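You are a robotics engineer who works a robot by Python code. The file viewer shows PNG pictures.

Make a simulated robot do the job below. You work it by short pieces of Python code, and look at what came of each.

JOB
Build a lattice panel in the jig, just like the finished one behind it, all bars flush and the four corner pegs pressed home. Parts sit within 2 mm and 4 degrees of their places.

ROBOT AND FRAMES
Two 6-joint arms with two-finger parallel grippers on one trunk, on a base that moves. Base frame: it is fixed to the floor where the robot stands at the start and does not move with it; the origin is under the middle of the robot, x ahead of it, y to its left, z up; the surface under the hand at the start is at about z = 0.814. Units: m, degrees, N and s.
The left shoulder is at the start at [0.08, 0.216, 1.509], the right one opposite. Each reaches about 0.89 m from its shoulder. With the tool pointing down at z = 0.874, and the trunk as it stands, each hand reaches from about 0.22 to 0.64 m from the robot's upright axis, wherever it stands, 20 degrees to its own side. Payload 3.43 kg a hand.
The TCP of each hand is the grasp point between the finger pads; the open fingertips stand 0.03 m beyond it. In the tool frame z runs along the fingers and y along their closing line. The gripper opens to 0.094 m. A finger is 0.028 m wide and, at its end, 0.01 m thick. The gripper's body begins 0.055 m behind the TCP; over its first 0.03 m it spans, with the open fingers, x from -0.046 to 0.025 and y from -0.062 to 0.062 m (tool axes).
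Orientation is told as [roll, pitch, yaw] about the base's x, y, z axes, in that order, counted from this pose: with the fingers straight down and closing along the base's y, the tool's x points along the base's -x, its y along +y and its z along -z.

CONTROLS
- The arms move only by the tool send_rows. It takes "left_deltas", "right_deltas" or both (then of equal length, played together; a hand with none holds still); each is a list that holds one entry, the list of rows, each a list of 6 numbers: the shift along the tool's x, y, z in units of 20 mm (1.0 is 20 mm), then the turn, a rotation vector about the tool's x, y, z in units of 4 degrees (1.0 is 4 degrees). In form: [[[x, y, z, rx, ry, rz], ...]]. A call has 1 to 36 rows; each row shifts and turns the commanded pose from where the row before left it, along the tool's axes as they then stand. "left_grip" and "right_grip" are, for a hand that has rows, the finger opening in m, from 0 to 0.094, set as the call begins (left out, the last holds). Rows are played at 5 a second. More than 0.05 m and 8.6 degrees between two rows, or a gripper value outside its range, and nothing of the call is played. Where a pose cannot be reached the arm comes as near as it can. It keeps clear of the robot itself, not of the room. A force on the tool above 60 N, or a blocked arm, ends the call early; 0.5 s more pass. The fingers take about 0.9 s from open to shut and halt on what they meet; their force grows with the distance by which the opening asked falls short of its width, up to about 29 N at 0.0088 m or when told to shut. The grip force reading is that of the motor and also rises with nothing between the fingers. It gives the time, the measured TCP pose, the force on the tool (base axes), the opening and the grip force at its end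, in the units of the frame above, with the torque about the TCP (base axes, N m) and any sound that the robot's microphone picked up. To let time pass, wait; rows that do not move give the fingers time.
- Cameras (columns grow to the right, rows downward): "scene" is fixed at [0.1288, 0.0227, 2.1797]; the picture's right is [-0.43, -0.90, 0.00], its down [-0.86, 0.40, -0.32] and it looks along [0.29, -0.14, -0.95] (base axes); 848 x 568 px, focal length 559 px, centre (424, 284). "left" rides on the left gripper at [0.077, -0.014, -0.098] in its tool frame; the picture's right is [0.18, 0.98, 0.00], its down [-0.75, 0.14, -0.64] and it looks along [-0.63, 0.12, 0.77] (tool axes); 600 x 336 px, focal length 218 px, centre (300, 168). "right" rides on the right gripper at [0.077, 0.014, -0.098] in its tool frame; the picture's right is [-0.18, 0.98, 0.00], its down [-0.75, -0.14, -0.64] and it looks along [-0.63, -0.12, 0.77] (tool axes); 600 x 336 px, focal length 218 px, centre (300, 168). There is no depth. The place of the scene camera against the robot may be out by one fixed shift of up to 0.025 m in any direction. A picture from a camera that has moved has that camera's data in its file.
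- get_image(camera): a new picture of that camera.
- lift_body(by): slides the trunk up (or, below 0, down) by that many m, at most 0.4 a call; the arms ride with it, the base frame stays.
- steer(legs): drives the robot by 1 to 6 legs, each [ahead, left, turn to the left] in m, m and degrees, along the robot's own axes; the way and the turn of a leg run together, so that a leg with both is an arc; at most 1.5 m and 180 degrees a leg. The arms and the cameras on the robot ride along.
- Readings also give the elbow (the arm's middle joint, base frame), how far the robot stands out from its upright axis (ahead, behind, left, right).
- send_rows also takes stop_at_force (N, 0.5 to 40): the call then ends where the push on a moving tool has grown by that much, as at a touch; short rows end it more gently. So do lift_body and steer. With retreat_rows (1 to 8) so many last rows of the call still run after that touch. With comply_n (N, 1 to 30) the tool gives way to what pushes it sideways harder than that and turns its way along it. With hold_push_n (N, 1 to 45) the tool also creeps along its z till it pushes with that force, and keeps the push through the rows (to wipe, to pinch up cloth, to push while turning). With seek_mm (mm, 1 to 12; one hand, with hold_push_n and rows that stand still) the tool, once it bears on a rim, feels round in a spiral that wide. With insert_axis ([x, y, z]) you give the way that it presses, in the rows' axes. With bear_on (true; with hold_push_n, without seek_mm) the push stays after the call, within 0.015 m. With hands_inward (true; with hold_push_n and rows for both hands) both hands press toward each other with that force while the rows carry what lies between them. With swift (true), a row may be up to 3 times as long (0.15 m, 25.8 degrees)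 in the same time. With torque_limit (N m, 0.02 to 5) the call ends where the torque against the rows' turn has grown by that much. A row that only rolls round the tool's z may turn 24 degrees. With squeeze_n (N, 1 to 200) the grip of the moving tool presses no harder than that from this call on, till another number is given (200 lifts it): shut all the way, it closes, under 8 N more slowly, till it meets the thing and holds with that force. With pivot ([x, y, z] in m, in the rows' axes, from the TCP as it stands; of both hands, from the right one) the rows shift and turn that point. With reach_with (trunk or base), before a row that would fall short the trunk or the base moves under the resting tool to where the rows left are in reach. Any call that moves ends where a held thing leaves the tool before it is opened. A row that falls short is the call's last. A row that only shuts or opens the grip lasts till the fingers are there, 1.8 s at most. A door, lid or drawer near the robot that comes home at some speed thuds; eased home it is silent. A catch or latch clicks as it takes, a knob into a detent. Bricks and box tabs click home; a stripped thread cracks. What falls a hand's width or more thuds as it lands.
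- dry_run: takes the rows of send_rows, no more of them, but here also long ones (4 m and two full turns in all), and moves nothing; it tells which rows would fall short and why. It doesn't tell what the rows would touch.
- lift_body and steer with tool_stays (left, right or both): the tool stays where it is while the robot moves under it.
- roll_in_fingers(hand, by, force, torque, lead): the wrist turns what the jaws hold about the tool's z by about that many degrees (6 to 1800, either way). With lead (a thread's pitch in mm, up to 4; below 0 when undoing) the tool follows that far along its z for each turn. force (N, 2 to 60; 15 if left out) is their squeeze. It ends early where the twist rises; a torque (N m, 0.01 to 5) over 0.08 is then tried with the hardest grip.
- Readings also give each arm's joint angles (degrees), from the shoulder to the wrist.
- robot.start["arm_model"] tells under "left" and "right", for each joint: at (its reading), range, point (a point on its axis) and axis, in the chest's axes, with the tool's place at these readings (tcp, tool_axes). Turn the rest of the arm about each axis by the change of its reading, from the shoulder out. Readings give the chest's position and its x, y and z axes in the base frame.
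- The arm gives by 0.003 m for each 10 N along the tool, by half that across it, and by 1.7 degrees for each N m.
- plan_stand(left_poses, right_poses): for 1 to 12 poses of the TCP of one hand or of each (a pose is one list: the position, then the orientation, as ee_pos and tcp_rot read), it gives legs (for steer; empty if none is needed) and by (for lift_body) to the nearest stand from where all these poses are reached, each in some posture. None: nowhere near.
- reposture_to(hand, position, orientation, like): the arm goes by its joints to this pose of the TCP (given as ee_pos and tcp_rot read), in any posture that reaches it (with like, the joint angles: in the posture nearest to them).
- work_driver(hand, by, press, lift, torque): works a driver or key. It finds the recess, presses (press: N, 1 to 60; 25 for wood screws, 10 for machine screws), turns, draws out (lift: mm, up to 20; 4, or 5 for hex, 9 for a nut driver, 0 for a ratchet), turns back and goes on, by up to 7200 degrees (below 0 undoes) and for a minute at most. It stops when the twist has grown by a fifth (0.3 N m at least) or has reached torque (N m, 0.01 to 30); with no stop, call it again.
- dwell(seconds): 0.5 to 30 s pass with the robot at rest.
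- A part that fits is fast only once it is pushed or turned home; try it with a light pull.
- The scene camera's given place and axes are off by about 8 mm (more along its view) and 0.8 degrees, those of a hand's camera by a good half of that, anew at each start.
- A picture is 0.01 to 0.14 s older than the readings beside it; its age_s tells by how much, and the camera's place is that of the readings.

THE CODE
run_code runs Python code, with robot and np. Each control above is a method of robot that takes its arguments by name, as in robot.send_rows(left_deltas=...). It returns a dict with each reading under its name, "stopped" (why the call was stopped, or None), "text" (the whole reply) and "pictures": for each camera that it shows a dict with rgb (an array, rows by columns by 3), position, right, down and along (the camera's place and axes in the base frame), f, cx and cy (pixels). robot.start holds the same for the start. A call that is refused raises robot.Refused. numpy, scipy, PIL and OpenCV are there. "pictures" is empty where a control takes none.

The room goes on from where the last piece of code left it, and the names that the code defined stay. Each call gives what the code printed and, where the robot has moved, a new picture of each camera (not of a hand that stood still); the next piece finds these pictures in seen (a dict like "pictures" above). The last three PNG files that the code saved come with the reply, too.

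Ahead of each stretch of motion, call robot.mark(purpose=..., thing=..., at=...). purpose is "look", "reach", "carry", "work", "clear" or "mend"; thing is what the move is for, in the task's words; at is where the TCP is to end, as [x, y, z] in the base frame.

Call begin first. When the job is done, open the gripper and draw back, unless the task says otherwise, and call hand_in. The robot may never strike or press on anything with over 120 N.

Request:
begin()

```text
The code runs in /workdir/runs/start0.
time: 0.0
left_ee_pos: [0.6282, 0.1112, 1.1001]
left_tcp_rot: [-0.1, 0.0, 0.0]
left_force: [-0.1, -0.2, 0.4]
left_ft_torque: [0.02, 0.0, -0.01]
left_gripper_width: 0.0943
left_grip_force: 0.1
left_joint angles: [-10.8, 36.4, 0.0, 72.1, 0.0, -108.5, 10.8]
left_elbow: [0.3178, 0.1717, 1.24]
right_ee_pos: [0.499, -0.3353, 1.059]
right_tcp_rot: [0.1, 0.0, 0.0]
right_force: [0.7, -0.2, 0.6]
right_ft_torque: [-0.01, 0.0, 0.0]
right_gripper_width: 0.0941
right_grip_force: 0.1
right_joint angles: [15.9, 15.2, 0.0, 98.9, 0.0, -114.1, -15.9]
right_elbow: [0.2078, -0.2505, 1.1717]
trunk travel left (down, up): [-0.84, 0.0]
robot x, y, heading: [0.0032, 0.0015, 0.1]
stands out: [0.674, 0.332, 0.304, 0.397]
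chest position: [0.0005, 0.0001, 1.5082]
chest axes: [[1.0, 0.0, -0.0003], [0.0, 1.0, 0.0001], [0.0003, -0.0001, 1.0]]
at 0 s; pictures: scene, right, left
```

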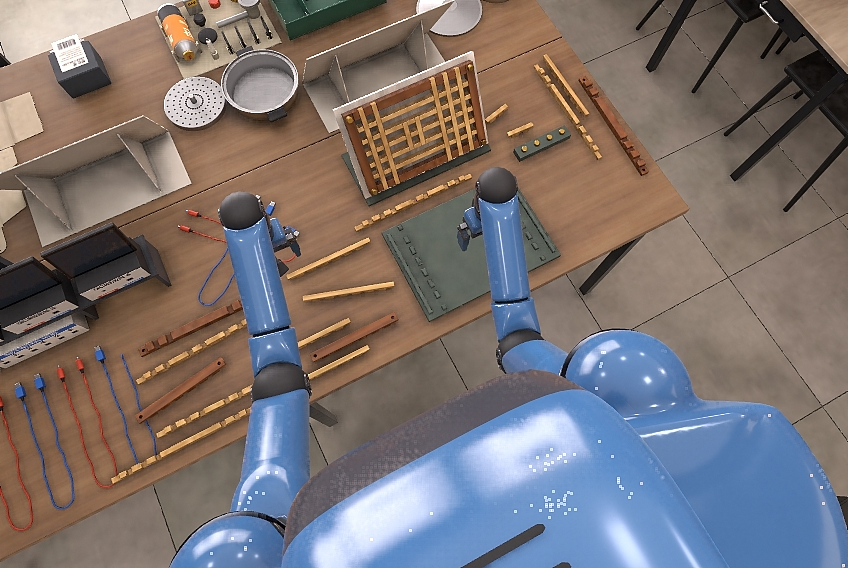

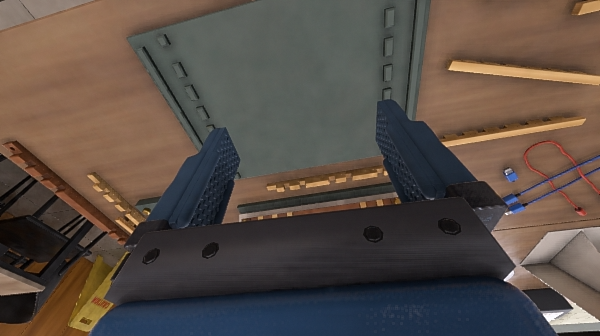

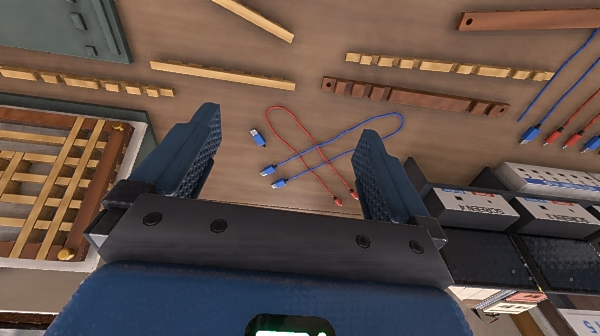

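```python
from PIL import Image
import cv2, json
P=robot.start['pictures']
for k,v in P.items():
    print(k, v['rgb'].shape, {a:np.round(v[a],4).tolist() for a in v if a!='rgb'})
print({k:v for k,v in robot.start.items() if k not in('pictures','text')})
def crop(img,box,s,name):
    im=Image.fromarray(img).crop(box)
    im=im.resize((int(im.width*s),int(im.height*s)),Image.BICUBIC)
    im.save(name)
S0=P['scene']
crop(S0['rgb'],(325,35,515,215),6,'a.png')
crop(S0['rgb'],(470,35,690,205),5.5,'b.png')
crop(S0['rgb'],(90,220,420,500),4,'c.png')
```

```text
scene (568, 848, 3) {'position': [0.1288, 0.0227, 2.1797], 'right': [-0.426, -0.9047, 0.0], 'down': [-0.8559, 0.403, -0.3241], 'along': [0.2933, -0.1381, -0.946], 'f': 559.2, 'cx': 424.0, 'cy': 284.0, 'age_s': 0.096}
right (336, 600, 3) {'position': [0.4226, -0.3201, 1.1578], 'right': [0.1839, 0.983, -0.0001], 'down': [0.7544, -0.1411, 0.6411], 'along': [0.6301, -0.118, -0.7675], 'f': 218.3, 'cx': 300.0, 'cy': 168.0, 'age_s': 0.098}
left (336, 600, 3) {'position': [0.5525, 0.0973, 1.1981], 'right': [-0.1857, 0.9826, 0.0016], 'down': [0.7536, 0.1413, 0.6419], 'along': [0.6305, 0.1204, -0.7668], 'f': 218.3, 'cx': 300.0, 'cy': 168.0, 'age_s': 0.074}
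{'stopped': None, 'time': 0.0, 'left_ee_pos': [0.6282, 0.1112, 1.1001], 'left_tcp_rot': [-0.1, 0.0, 0.0], 'left_force': [-0.1, -0.2, 0.4], 'left_ft_torque': [0.02, 0.0, -0.01], 'left_gripper_width': 0.0943, 'left_grip_force': 0.1, 'left_joint angles': [-10.8, 36.4, 0.0, 72.1, 0.0, -108.5, 10.8], 'left_elbow': [0.3178, 0.1717, 1.24], 'right_ee_pos': [0.499, -0.3353, 1.059], 'right_tcp_rot': [0.1, 0.0, 0.0], 'right_force': [0.7, -0.2, 0.6], 'right_ft_torque': [-0.01, 0.0, 0.0], 'right_gripper_width': 0.0941, 'right_grip_force': 0.1, 'right_joint angles': [15.9, 15.2, 0.0, 98.9, 0.0, -114.1, -15.9], 'right_elbow': [0.2078, -0.2505, 1.1717], 'trunk travel left (down, up)': [-0.84, 0.0], 'robot x, y, heading': [0.0032, 0.0015, 0.1], 'stands out': [0.674, 0.332, 0.304, 0.397], 'chest position': [0.0005, 0.0001, 1.5082], 'chest axes': [[1.0, 0.0, -0.0003], [0.0, 1.0, 0.0001], [0.0003, -0.0001, 1.0]], 'arm_model': {'left': {'at': [-10.8, 36.37, 0.0, 72.11, 0.0, -108.48, 10.81], 'range': [[-107.0, 107.0], [-66.0, 124.0], [0.0, 0.0], [2.0, 147.0], [-164.0, 164.0], [-115.0, 115.0], [-172.0, 172.0]], 'point': [[0.0796, 0.2157, 0.1021], [0.0796, 0.2157, 0.0002], [0.143, 0.2036, -0.0873], [0.3201, 0.1698, -0.2696], [0.4263, 0.1496, -0.2725], [0.6274, 0.1112, -0.204], [0.6274, 0.1112, -0.274]], 'axis': [[-0.0003, 0.0001, 1.0], [-0.1874, -0.9823, 0.0], [0.0, 0.0, 0.0], [-0.1874, -0.9823, 0.0], [-0.9316, 0.1777, -0.3172], [-0.1874, -0.9823, 0.0], [-0.0003, 0.0, 1.0]], 'slides': [False, False, False, False, False, False, False], 'tcp': [0.6275, 0.1112, -0.409], 'tool_axes': [[-1.0, -0.0002, -0.0003], [-0.0002, 1.0, 0.0], [0.0003, 0.0, -1.0]]}, 'right': {'at': [15.93, 15.17, 0.0, 98.91, 0.0, -114.08, -15.92], 'range': [[-107.0, 107.0], [-66.0, 124.0], [0.0, 0.0], [2.0, 147.0], [-164.0, 164.0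], [-115.0, 115.0], [-172.0, 172.0]], 'point': [[0.0796, -0.2155, 0.1021], [0.0796, -0.2156, 0.0002], [0.107, -0.2234, -0.1047], [0.2053, -0.2514, -0.3398], [0.309, -0.281, -0.3321], [0.4986, -0.3351, -0.244], [0.4986, -0.3351, -0.314]], 'axis': [[0.0003, -0.0001, -1.0], [-0.2744, -0.9616, 0.0], [0.0, 0.0, 0.0], [-0.2744, -0.9616, 0.0], [0.8778, -0.2505, 0.4083], [-0.2744, -0.9616, 0.0001], [0.0002, -0.0001, -1.0]], 'slides': [False, False, False, False, False, False, False], 'tcp': [0.4986, -0.3351, -0.449], 'tool_axes': [[-1.0, 0.0001, -0.0002], [0.0001, 1.0, -0.0001], [0.0002, -0.0001, -1.0]]}}}
at 0 s; pictures: a.png, b.png, c.png
```

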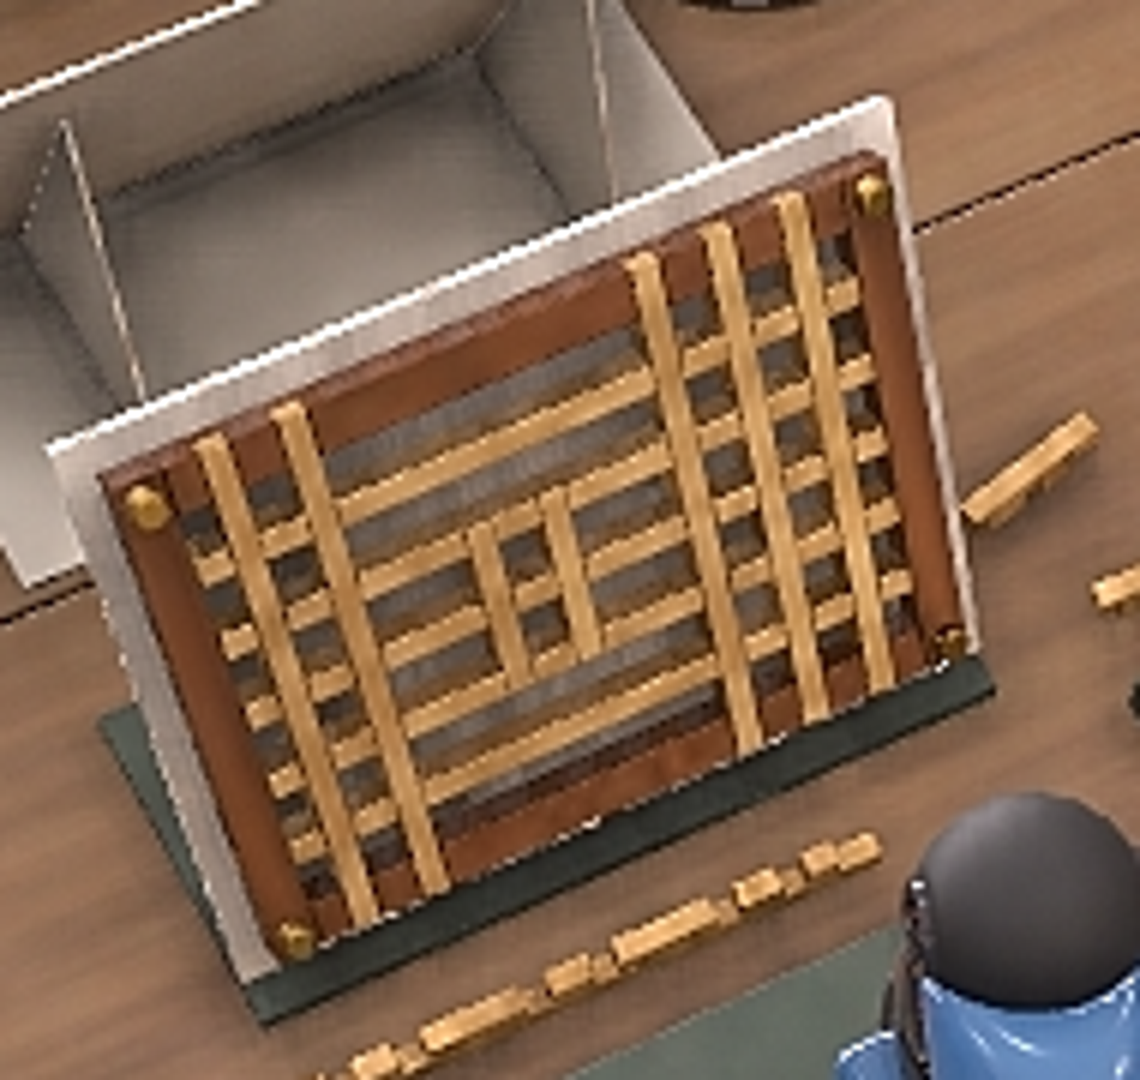

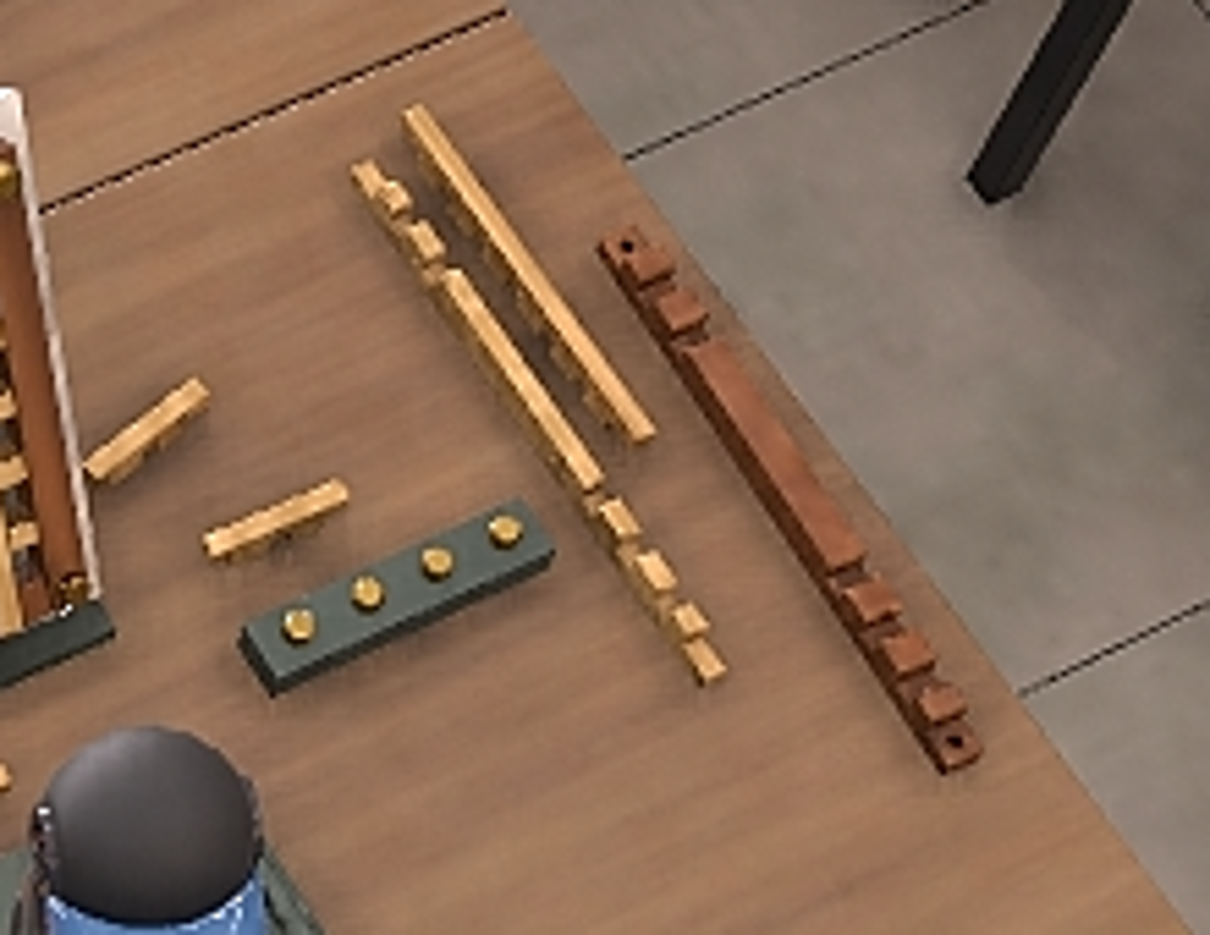

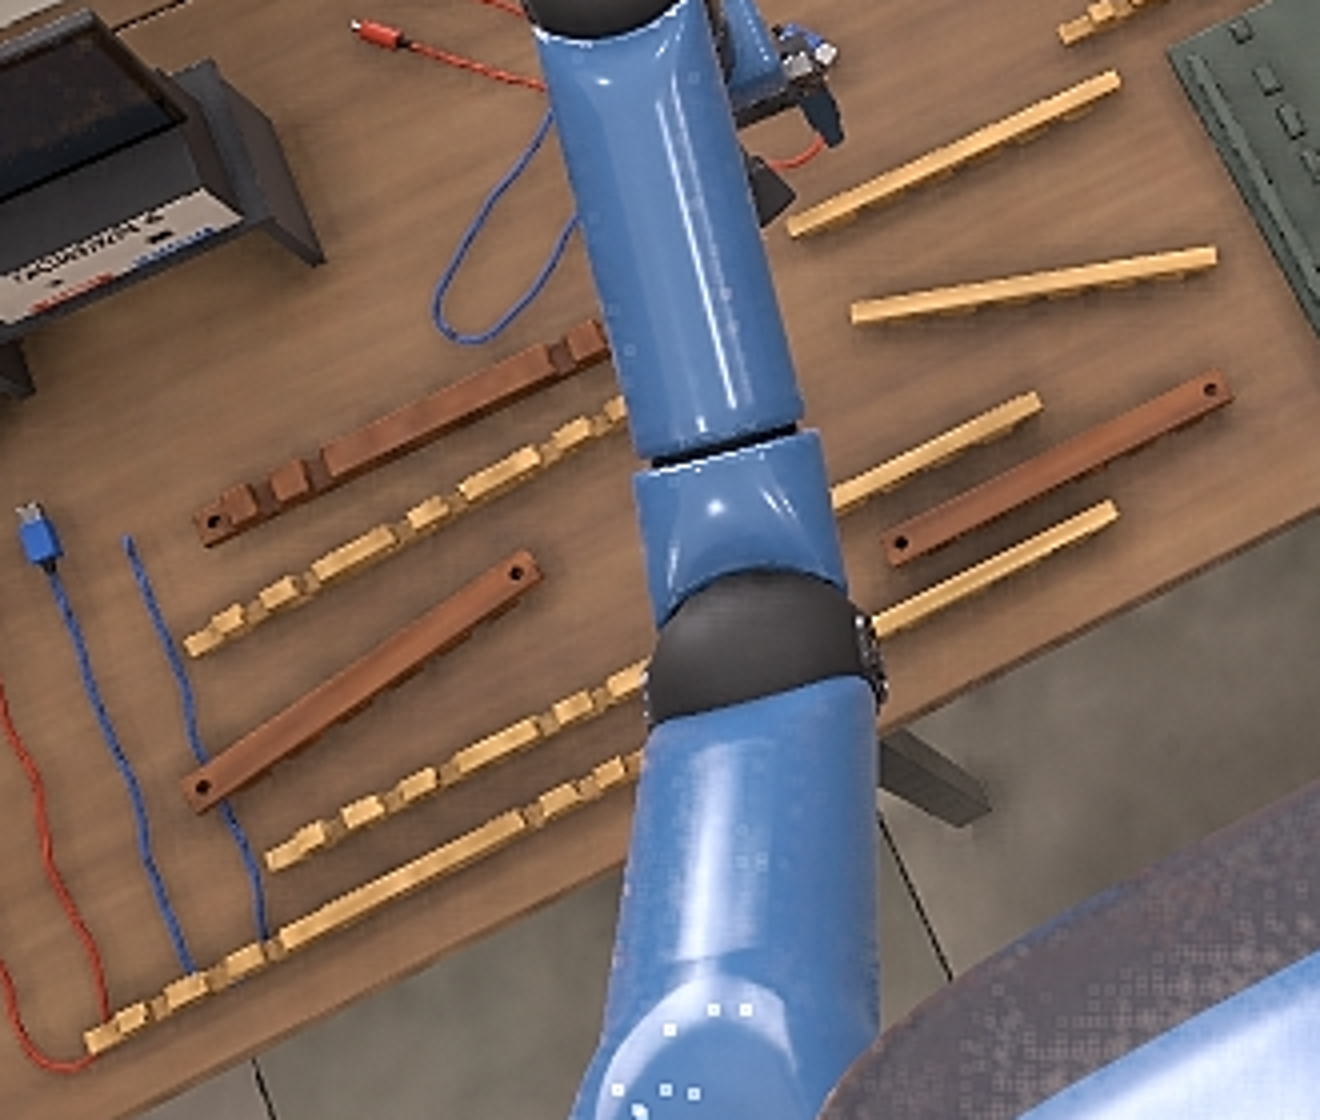

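```python
def grab(cam,n=6):
    acc=None
    for i in range(n):
        r=robot.get_image(camera=cam)
        p=r['pictures'][cam]
        acc=p['rgb'].astype(np.float32) if acc is None else acc+p['rgb']
    p=dict(p); p['rgb']=np.clip(acc/n+0.5,0,255).astype(np.uint8); p['f32']=acc/n
    p['read']={k:v for k,v in r.items() if k not in('pictures','text')}
    return p
def axes(p):
    R=np.array([p['right'],p['down'],p['along']],float)
    u,s,vt=np.linalg.svd(R); return u@vt
def proj(p,X):
    X=np.asarray(X,float); c=(X-np.array(p['position']))@axes(p).T
    return np.stack([p['cx']+p['f']*c[...,0]/c[...,2],p['cy']+p['f']*c[...,1]/c[...,2]],-1)
def ray(p,u,v):
    return np.array([(u-p['cx'])/p['f'],(v-p['cy'])/p['f'],1.0])@axes(p)
def back(p,u,v,z):
    d=ray(p,u,v); o=np.array(p['position']); return o+d*(z-o[2])/d[2]
def ortho(p,x0,x1,y0,y1,z,res,name=None,grid=0.05,gain=1.0):
    # up = +x, left = +y
    H=int(round((x1-x0)/res)); W=int(round((y1-y0)/res))
    xs=x1-(np.arange(H)+.5)*res; ys=y1-(np.arange(W)+.5)*res
    X,Y=np.meshgrid(xs,ys,indexing='ij')
    uv=proj(p,np.stack([X,Y,np.full_like(X,z)],-1)).astype(np.float32)-0.5
    im=cv2.remap(p['rgb'],uv[...,0],uv[...,1],cv2.INTER_CUBIC)
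    if gain!=1: im=np.clip(im.astype(float)*gain,0,255).astype(np.uint8)
    im=np.ascontiguousarray(im)
    if grid:
        for x in np.arange(np.ceil(x0/grid)*grid,x1,grid):
            r=int((x1-x)/res); cv2.line(im,(0,r),(12,r),(0,255,255),1); cv2.putText(im,'%.3f'%x,(14,r+4),0,0.4,(0,255,255),1)
            for y in np.arange(np.ceil(y0/grid)*grid,y1,grid):
                c=int((y1-y)/res); cv2.drawMarker(im,(c,r),(0,255,255),cv2.MARKER_CROSS,5,1)
        for y in np.arange(np.ceil(y0/grid)*grid,y1,grid):
            c=int((y1-y)/res); cv2.line(im,(c,0),(c,12),(0,255,255),1); cv2.putText(im,'%.3f'%y,(c-20,24),0,0.4,(0,255,255),1)
    if name: Image.fromarray(im).save(name)
    return im
S0=grab('scene',10); R0=grab('right',8); L0=grab('left',8)
print(S0['read'].get('time'))
ortho(S0,0.25,0.95,-0.9,0.0,0.825,0.0006,'a.png')
ortho(S0,0.25,0.95,-0.2,0.7,0.825,0.0006,'b.png')
crop(R0['rgb'],(0,0,600,336),2.6,'c.png')
```

```text
None
at 0 s; pictures: a.png, b.png, c.png
```

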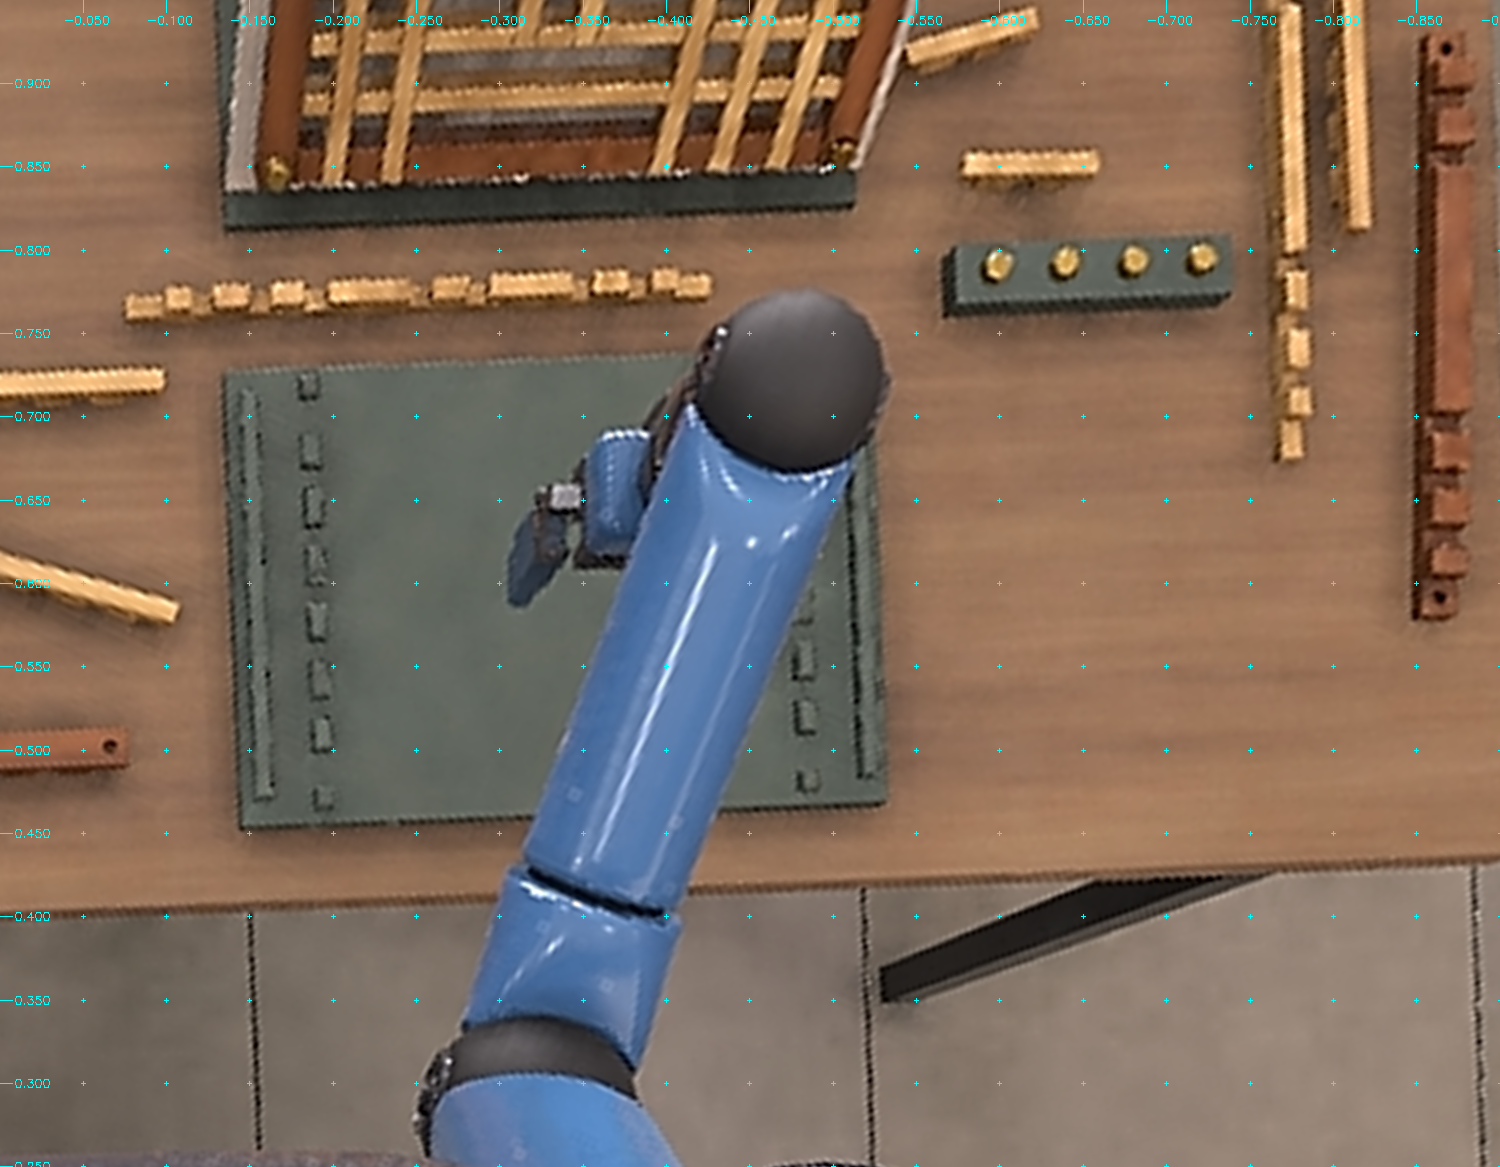

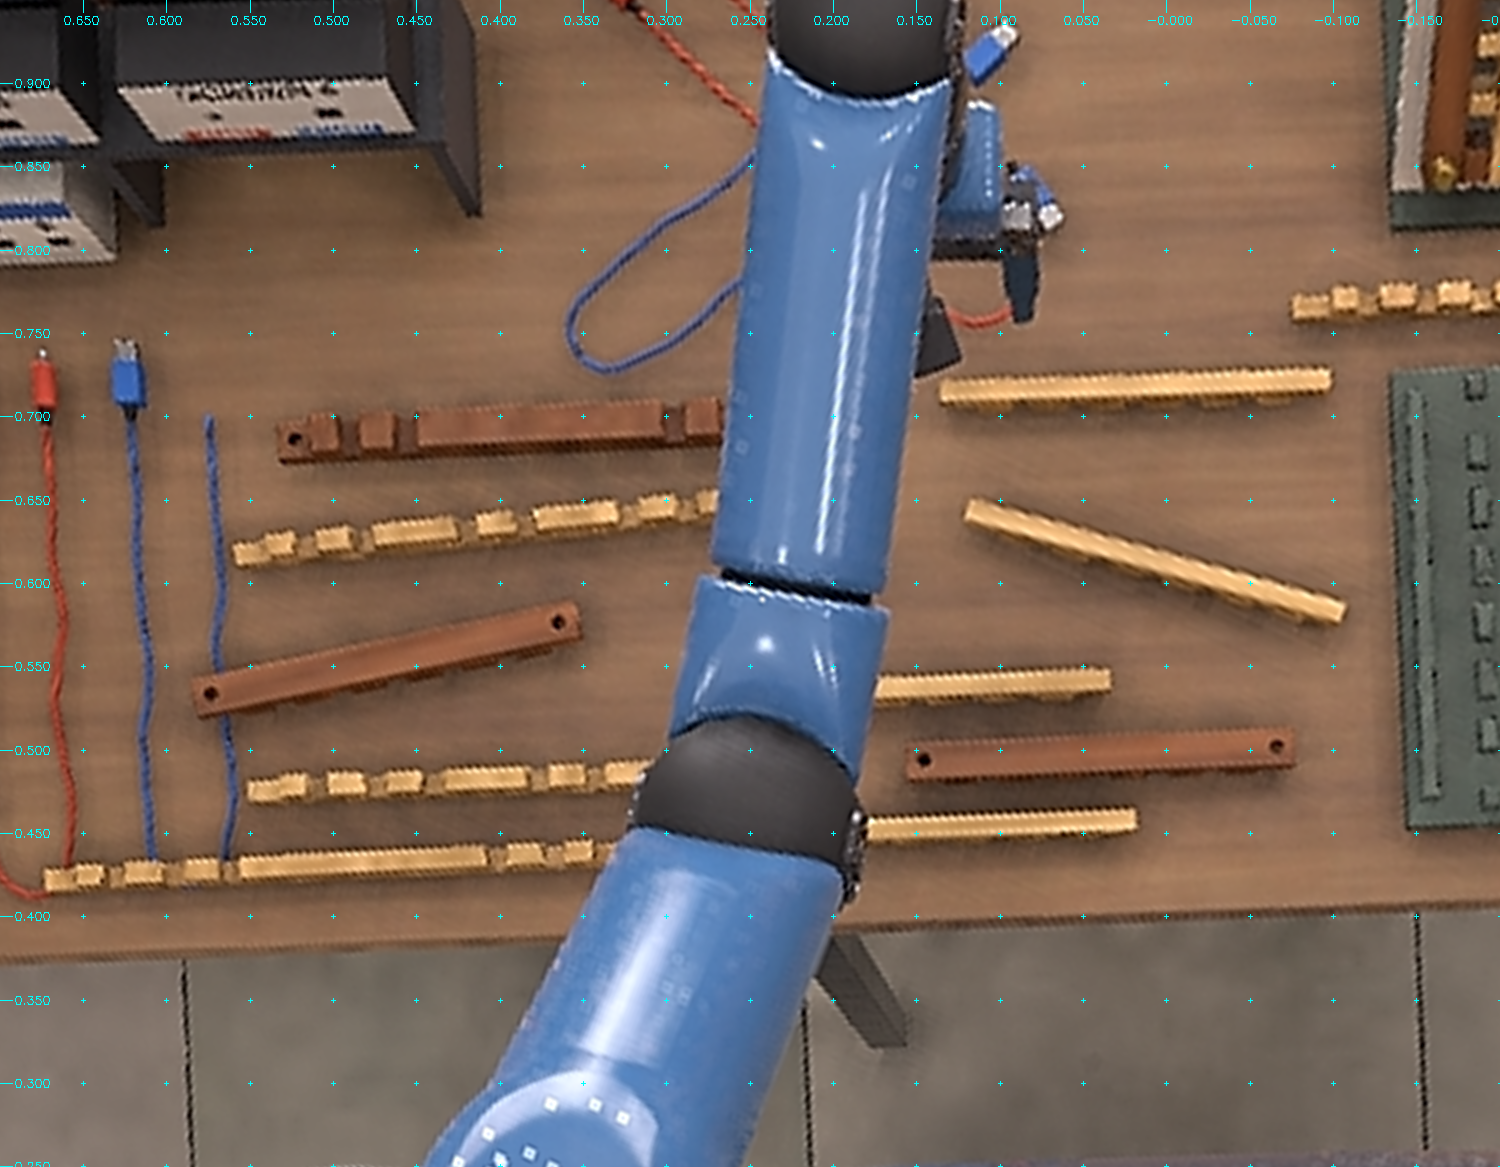

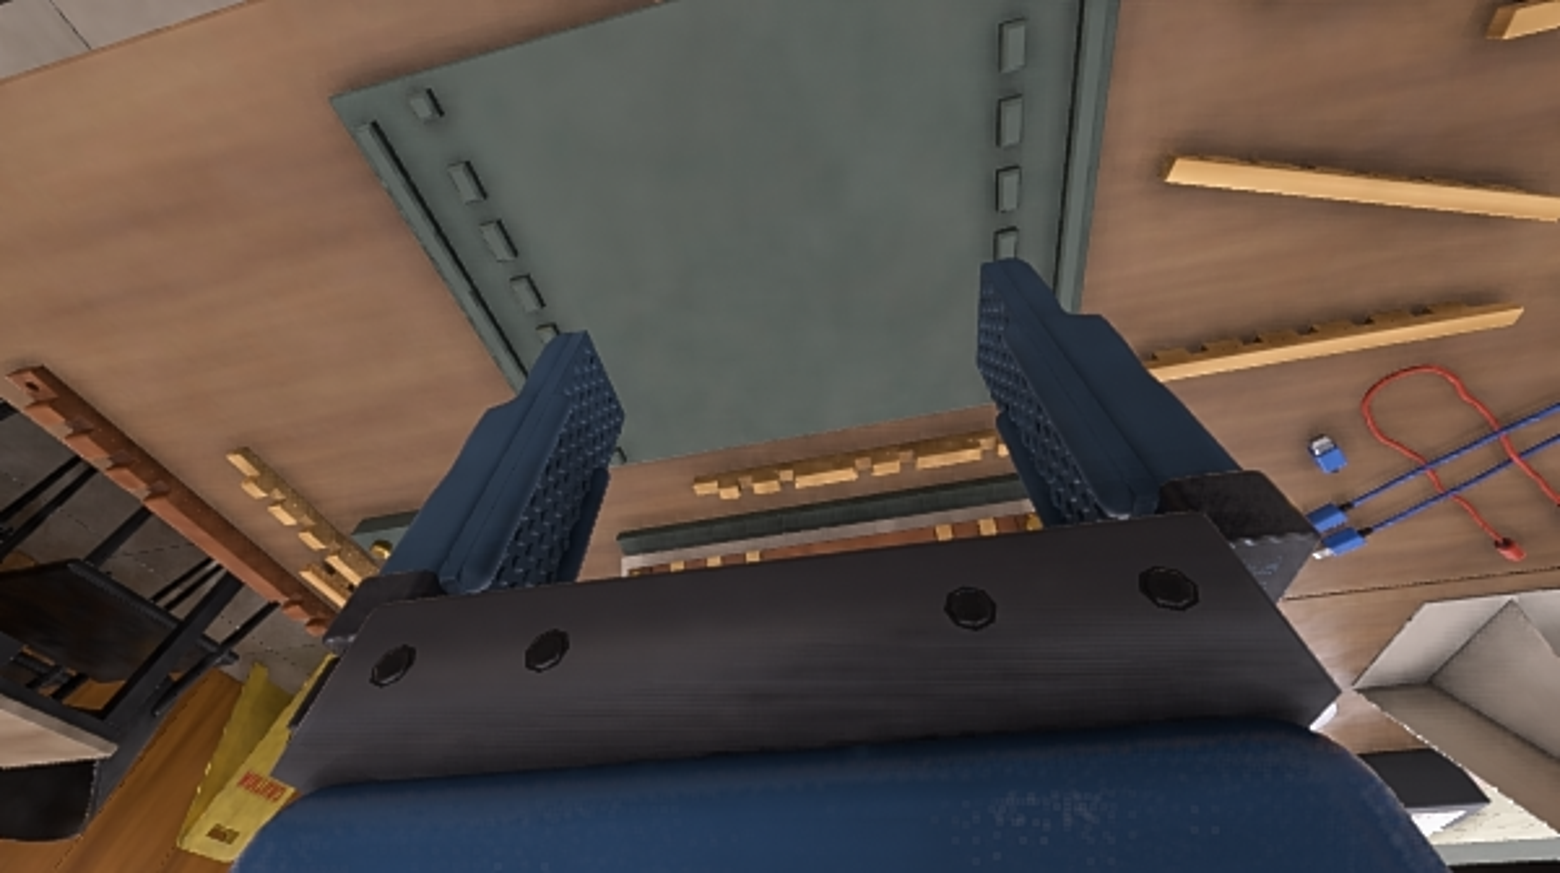

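```python
ortho(R0,0.38,0.9,-0.9,0.15,0.82,0.0007,'a.png')
ortho(L0,0.40,0.9,-0.45,0.65,0.82,0.0007,'b.png')
crop(L0['rgb'],(0,0,600,336),2.6,'c.png')
```

```text
at 0 s; pictures: a.png, b.png, c.png
```

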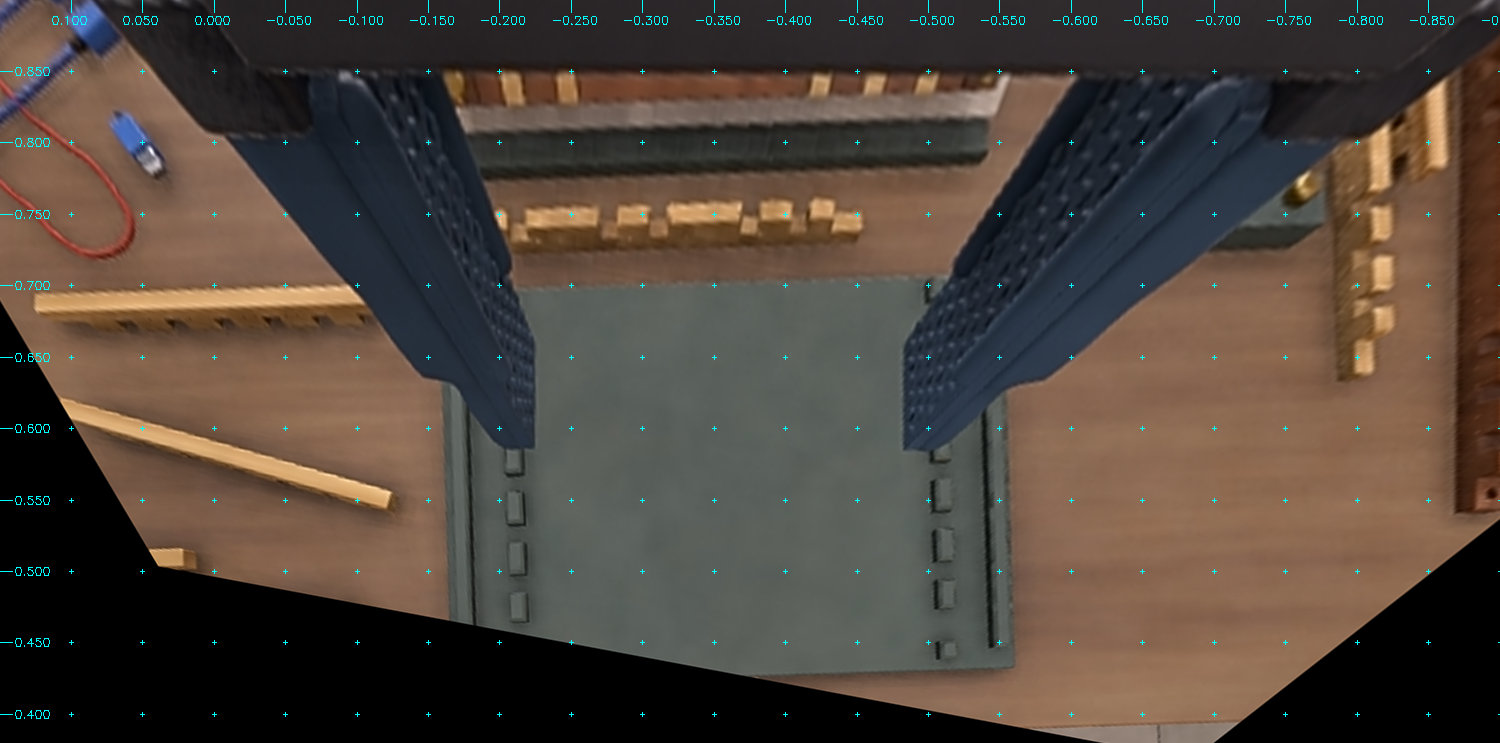

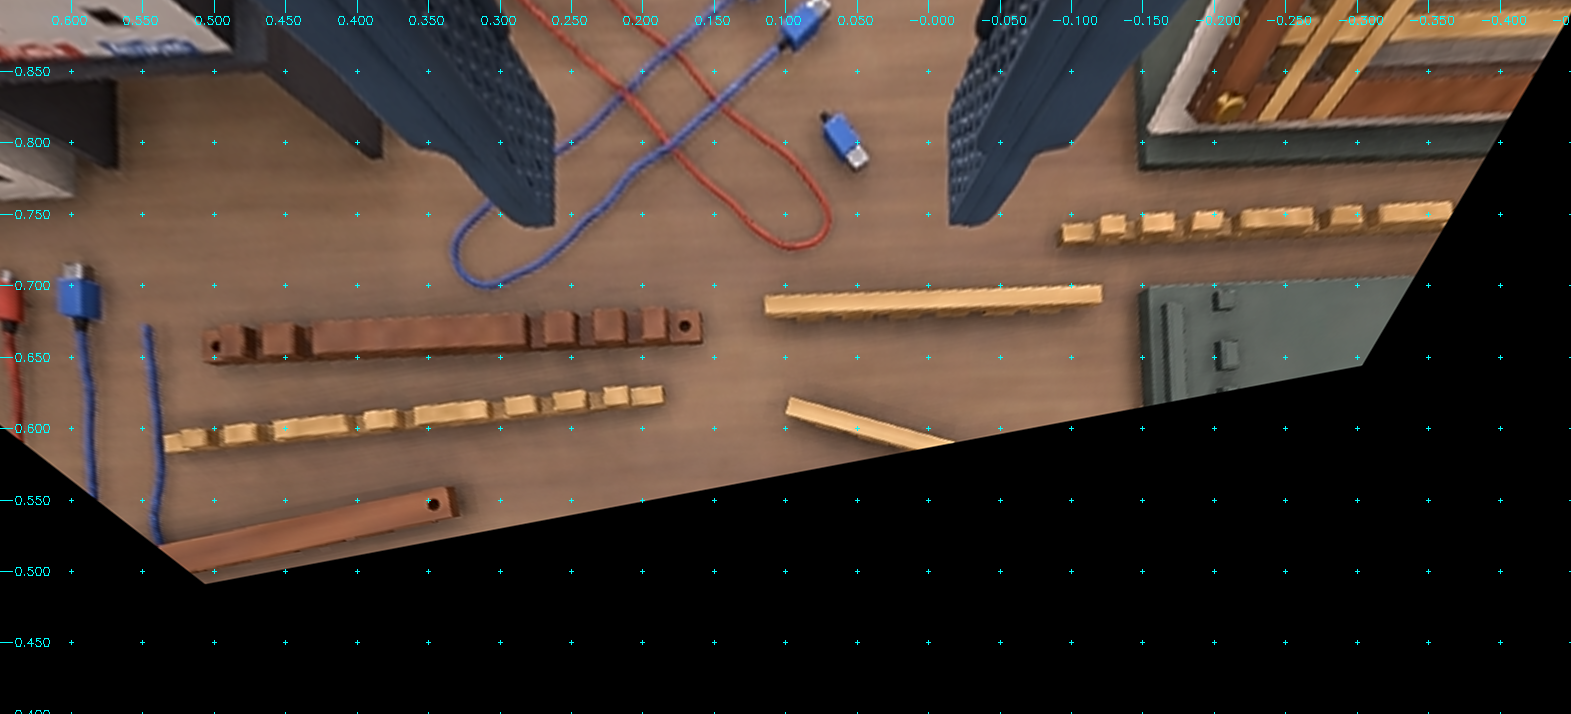

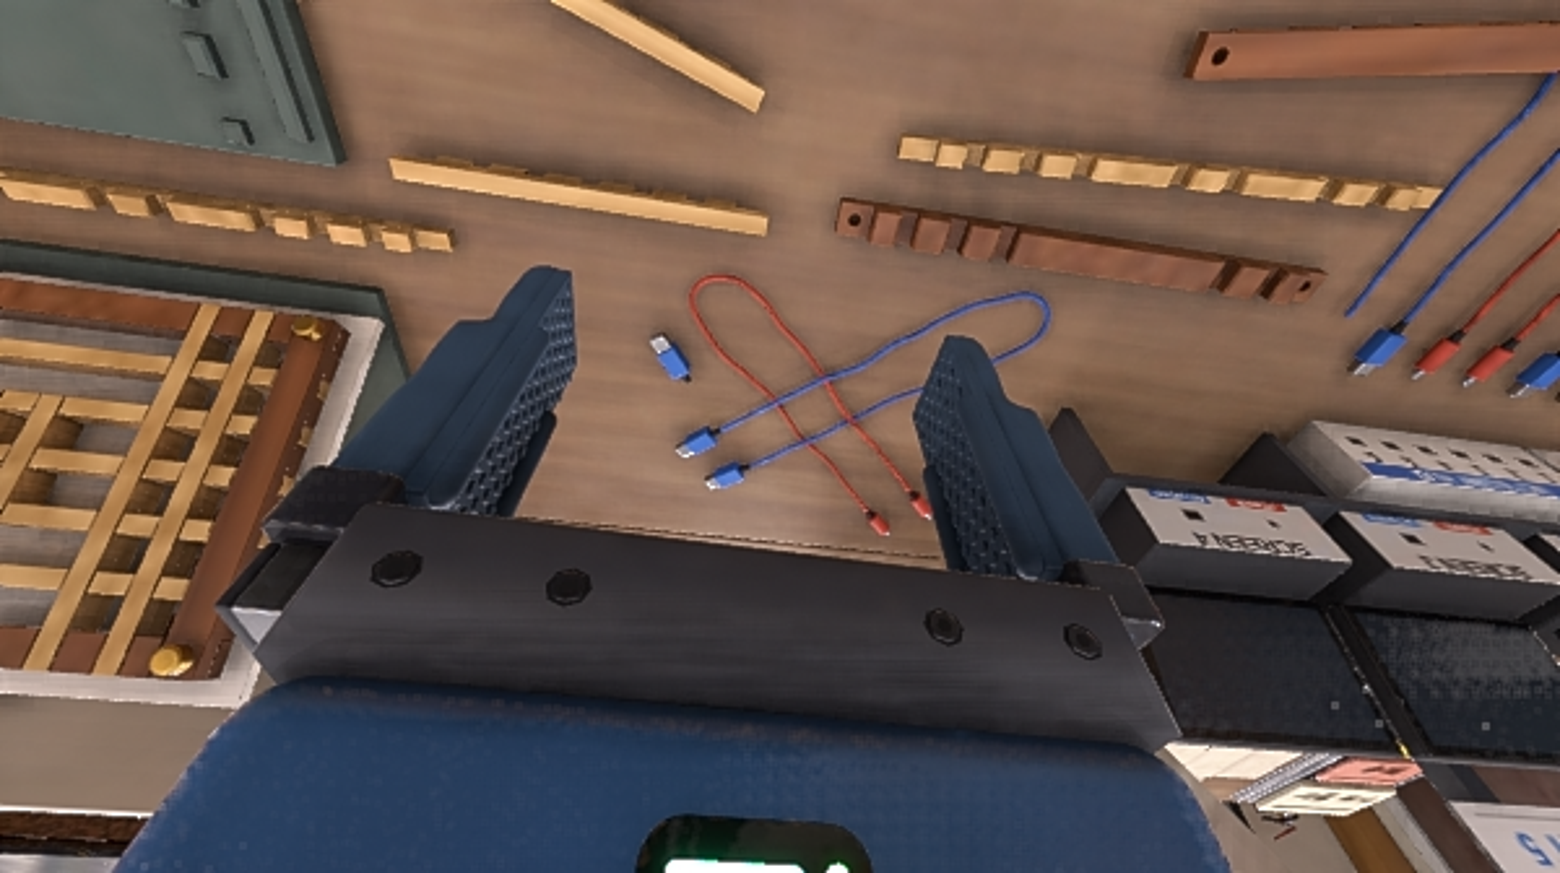

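```python
from scipy.spatial.transform import Rotation as Rot
from scipy.optimize import least_squares
R0T=np.diag([-1.,1.,-1.])
def rpy2R(rpy): return Rot.from_euler('xyz',rpy,degrees=True).as_matrix()@R0T
def R2rpy(R): return Rot.from_matrix(R@R0T).as_euler('xyz',degrees=True)
AM=robot.start['arm_model']
def fk(h,q):
    m=AM[h]; R=np.eye(3); t=np.zeros(3); pts=[]
    for i in range(7):
        a=np.array(m['axis'][i]); p=np.array(m['point'][i])
        pts.append(R@p+t)
        if np.linalg.norm(a)<.5: continue
        Ri=Rot.from_rotvec(a/np.linalg.norm(a)*np.radians(q[i]-m['at'][i])).as_matrix()
        t=R@(p-Ri@p)+t; R=R@Ri
    return R@np.array(m['tcp'])+t, R@np.array(m['tool_axes']).T, np.array(pts)
print('legs', back(S0,326,424,0), back(S0,585,291,0), back(S0,310,403,0.78), back(S0,640,238,0.78))
print('edge', back(S0,688,212,0.814), back(S0,60,530,0.814))
for name,h,pos,rot in [('C5','right',[0.90,-0.83,0.85],[0,0,0]),('far','right',[1.05,-0.5,0.85],[0,0,0]),('far2','right',[1.15,-0.4,0.85],[0,0,0]),('jig','right',[0.67,-0.52,0.85],[0,0,0]),('jigL','left',[0.565,-0.52,0.85],[0,0,0])]:
    try:
        r=robot.plan_stand(**{h+'_poses':[pos+rot]})
        print(name,{k:v for k,v in r.items() if k!='pictures'})
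    except Exception as e: print(name,'ERR',e)
```

```text
legs [0.45483221 0.28024074 0.        ] [ 0.49563813 -0.88013555  0.        ] [0.40180594 0.20489136 0.78      ] [ 0.43194925 -0.77006216  0.78      ]
edge [ 0.43438948 -0.9092811   0.814     ] [0.37223362 0.81069502 0.814     ]
C5 {'stopped': None, 'text': 'legs: [[0.225, -0.6, 0.0], [0.0, 0.0, 30.0]]\nby: -0.2', 'legs': [[0.225, -0.6, 0.0], [0.0, 0.0, 30.0]], 'by': -0.2}
far {'stopped': None, 'text': 'legs: None\nby: None', 'legs': None, 'by': None}
far2 {'stopped': None, 'text': 'legs: None\nby: None', 'legs': None, 'by': None}
jig {'stopped': None, 'text': 'legs: [[0.15, -0.15, 0.0]]\nby: -0.2', 'legs': [[0.15, -0.15, 0.0]], 'by': -0.2}
jigL {'stopped': None, 'text': 'legs: [[0.225, -0.375, 0.0]]\nby: -0.2', 'legs': [[0.225, -0.375, 0.0]], 'by': -0.2}
at 0 s; pictures: scene
```

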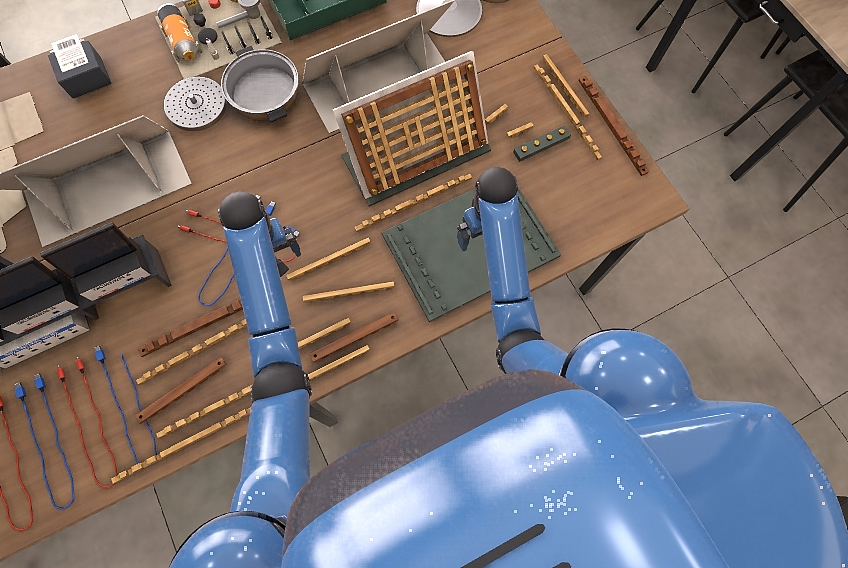

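```python
def ps(**k):
    try:
        r=robot.plan_stand(**k); return r['legs'],r['by']
    except Exception as e: return str(e)
for y in [-0.9,-0.7,-0.5,-0.3,-0.1,0.1,0.3,0.5]:
    for x in [0.85,0.92,0.98]:
        print('R',x,y,ps(right_poses=[[x,y,0.85,0,0,0]]),'L',ps(left_poses=[[x,y,0.85,0,0,0]]))
```

```text
R 0.85 -0.9 ([[0.225, -0.6, 0.0], [0.0, 0.0, 30.0]], -0.2) L ([[0.225, -0.6, 0.0], [0.0, 0.0, -90.0]], -0.2)
R 0.92 -0.9 ([[0.225, -0.525, 0.0], [0.0, 0.0, 30.0]], -0.3) L ([[0.75, -1.125, 0.0]], 0.0)
R 0.98 -0.9 ([[0.75, -1.125, 0.0], [0.0, 0.0, 30.0]], -0.1) L ([[0.75, -1.125, 0.0]], 0.0)
R 0.85 -0.7 ([[0.225, -0.375, 0.0], [0.0, 0.0, 30.0]], -0.2) L ([[0.225, -0.45, 0.0], [0.0, 0.0, -60.0]], -0.2)
R 0.92 -0.7 ([[0.225, -0.45, 0.0], [0.0, 0.0, 15.0]], -0.3) L ([[0.225, -0.6, 0.0], [0.0, 0.0, -60.0]], -0.2)
R 0.98 -0.7 ([[0.225, -0.525, 0.0], [0.0, 0.0, 30.0]], -0.3) L ([[0.675, -1.2, 0.0]], -0.1)
R 0.85 -0.5 ([[0.225, -0.225, 0.0], [0.0, 0.0, 30.0]], -0.2) L ([[0.225, -0.45, 0.0], [0.0, 0.0, -30.0]], -0.2)
R 0.92 -0.5 ([[0.225, -0.225, 0.0], [0.0, 0.0, 15.0]], -0.3) L ([[0.225, -0.45, 0.0], [0.0, 0.0, -60.0]], -0.2)
R 0.98 -0.5 ([[0.225, -0.3, 0.0], [0.0, 0.0, 30.0]], -0.3) L ([[0.225, -0.45, 0.0], [0.0, 0.0, -60.0]], -0.2)
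R 0.85 -0.3 ([[0.225, -0.075, 0.0], [0.0, 0.0, 15.0]], -0.2) L ([[0.225, -0.3, 0.0], [0.0, 0.0, -30.0]], -0.2)
R 0.92 -0.3 ([[0.225, -0.075, 0.0], [0.0, 0.0, 15.0]], -0.3) L ([[0.225, -0.375, 0.0], [0.0, 0.0, -60.0]], -0.2)
R 0.98 -0.3 ([[0.225, -0.15, 0.0], [0.0, 0.0, 30.0]], -0.3) L ([[0.225, -0.375, 0.0], [0.0, 0.0, -30.0]], -0.3)
R 0.85 -0.1 ([[0.225, -0.15, 0.0], [0.0, 0.0, 30.0]], -0.2) L ([[0.225, -0.225, 0.0], [0.0, 0.0, -15.0]], -0.2)
R 0.92 -0.1 ([[0.225, -0.075, 0.0], [0.0, 0.0, 15.0]], -0.3) L ([[0.225, -0.225, 0.0], [0.0, 0.0, -30.0]], -0.2)
R 0.98 -0.1 ([[0.225, -0.15, 0.0], [0.0, 0.0, 30.0]], -0.3) L ([[0.225, -0.225, 0.0], [0.0, 0.0, -30.0]], -0.3)
R 0.85 0.1 ([[0.15, 0.0, 0.0], [0.0, 0.0, 60.0]], -0.2) L ([[0.225, -0.075, 0.0], [0.0, 0.0, -15.0]], -0.2)
R 0.92 0.1 ([[0.225, -0.075, 0.0], [0.0, 0.0, 90.0]], -0.2) L ([[0.225, -0.075, 0.0], [0.0, 0.0, -15.0]], -0.3)
R 0.98 0.1 ([[0.225, -0.15, 0.0], [0.0, 0.0, 90.0]], -0.3) L ([[0.225, -0.075, 0.0], [0.0, 0.0, -15.0]], -0.3)
R 0.85 0.3 ([[0.225, -0.075, 0.0], [0.0, 0.0, 90.0]], -0.2) L ([[0.225, -0.075, 0.0], [0.0, 0.0, -15.0]], -0.2)
R 0.92 0.3 ([[0.225, -0.075, 0.0], [0.0, 0.0, 90.0]], -0.3) L ([[0.225, -0.075, 0.0], [0.0, 0.0, -15.0]], -0.3)
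R 0.98 0.3 (None, None) L (None, None)
R 0.85 0.5 ([[0.15, 0.525, 0.0], [0.0, 0.0, 60.0]], -0.2) L ([[0.15, 0.525, 0.0], [0.0, 0.0, -60.0]], -0.2)
R 0.92 0.5 ([[0.15, 0.525, 0.0], [0.0, 0.0, 60.0]], -0.2) L ([[0.15, 0.6, 0.0], [0.0, 0.0, -60.0]], -0.3)
R 0.98 0.5 (None, None) L (None, None)
at 0 s; pictures: scene
```

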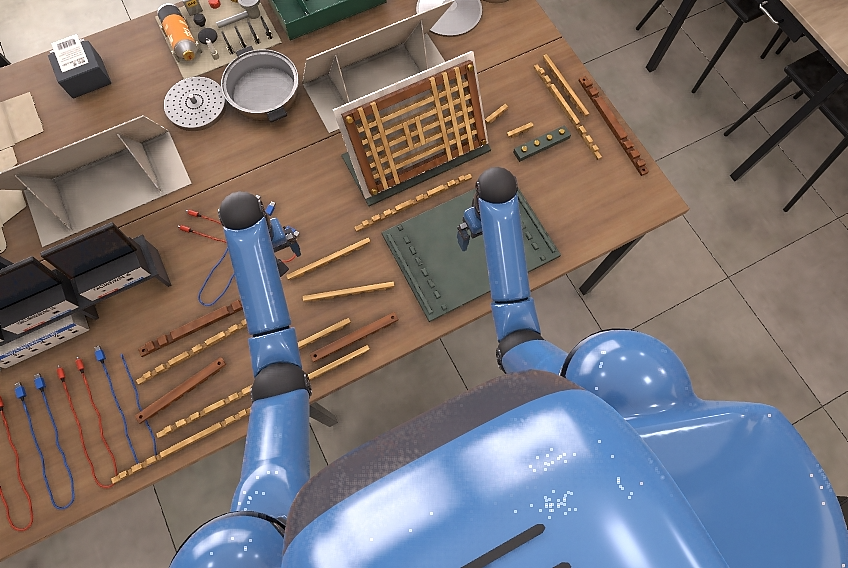

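```python
def zoom(p,box,s,name,gain=1.0,tick=10,marks=None):
    x0,y0,x1,y1=box
    im=Image.fromarray(np.clip(p['rgb'].astype(float)*gain,0,255).astype(np.uint8)).crop(box)
    im=np.array(im.resize((int(im.width*s),int(im.height*s)),Image.LANCZOS))
    for u in range((x0//tick+1)*tick,x1,tick):
        c=int((u-x0)*s); cv2.line(im,(c,0),(c,8),(0,255,255),1); cv2.putText(im,str(u),(c-12,20),0,0.38,(0,255,255),1)
    for v in range((y0//tick+1)*tick,y1,tick):
        c=int((v-y0)*s); cv2.line(im,(0,c),(8,c),(0,255,255),1); cv2.putText(im,str(v),(10,c+4),0,0.38,(0,255,255),1)
    if marks is not None:
        for m in marks: cv2.drawMarker(im,(int((m[0]-x0)*s),int((m[1]-y0)*s)),(255,0,0),cv2.MARKER_CROSS,9,1)
    Image.fromarray(im).save(name)
zoom(R0,(110,0,260,150),7,'a.png',1.4)
zoom(L0,(0,0,190,130),7,'b.png',1.3)
zoom(L0,(0,90,190,290),6,'c.png',1.2)
```

```text
at 0 s; pictures: a.png, b.png, c.png
```

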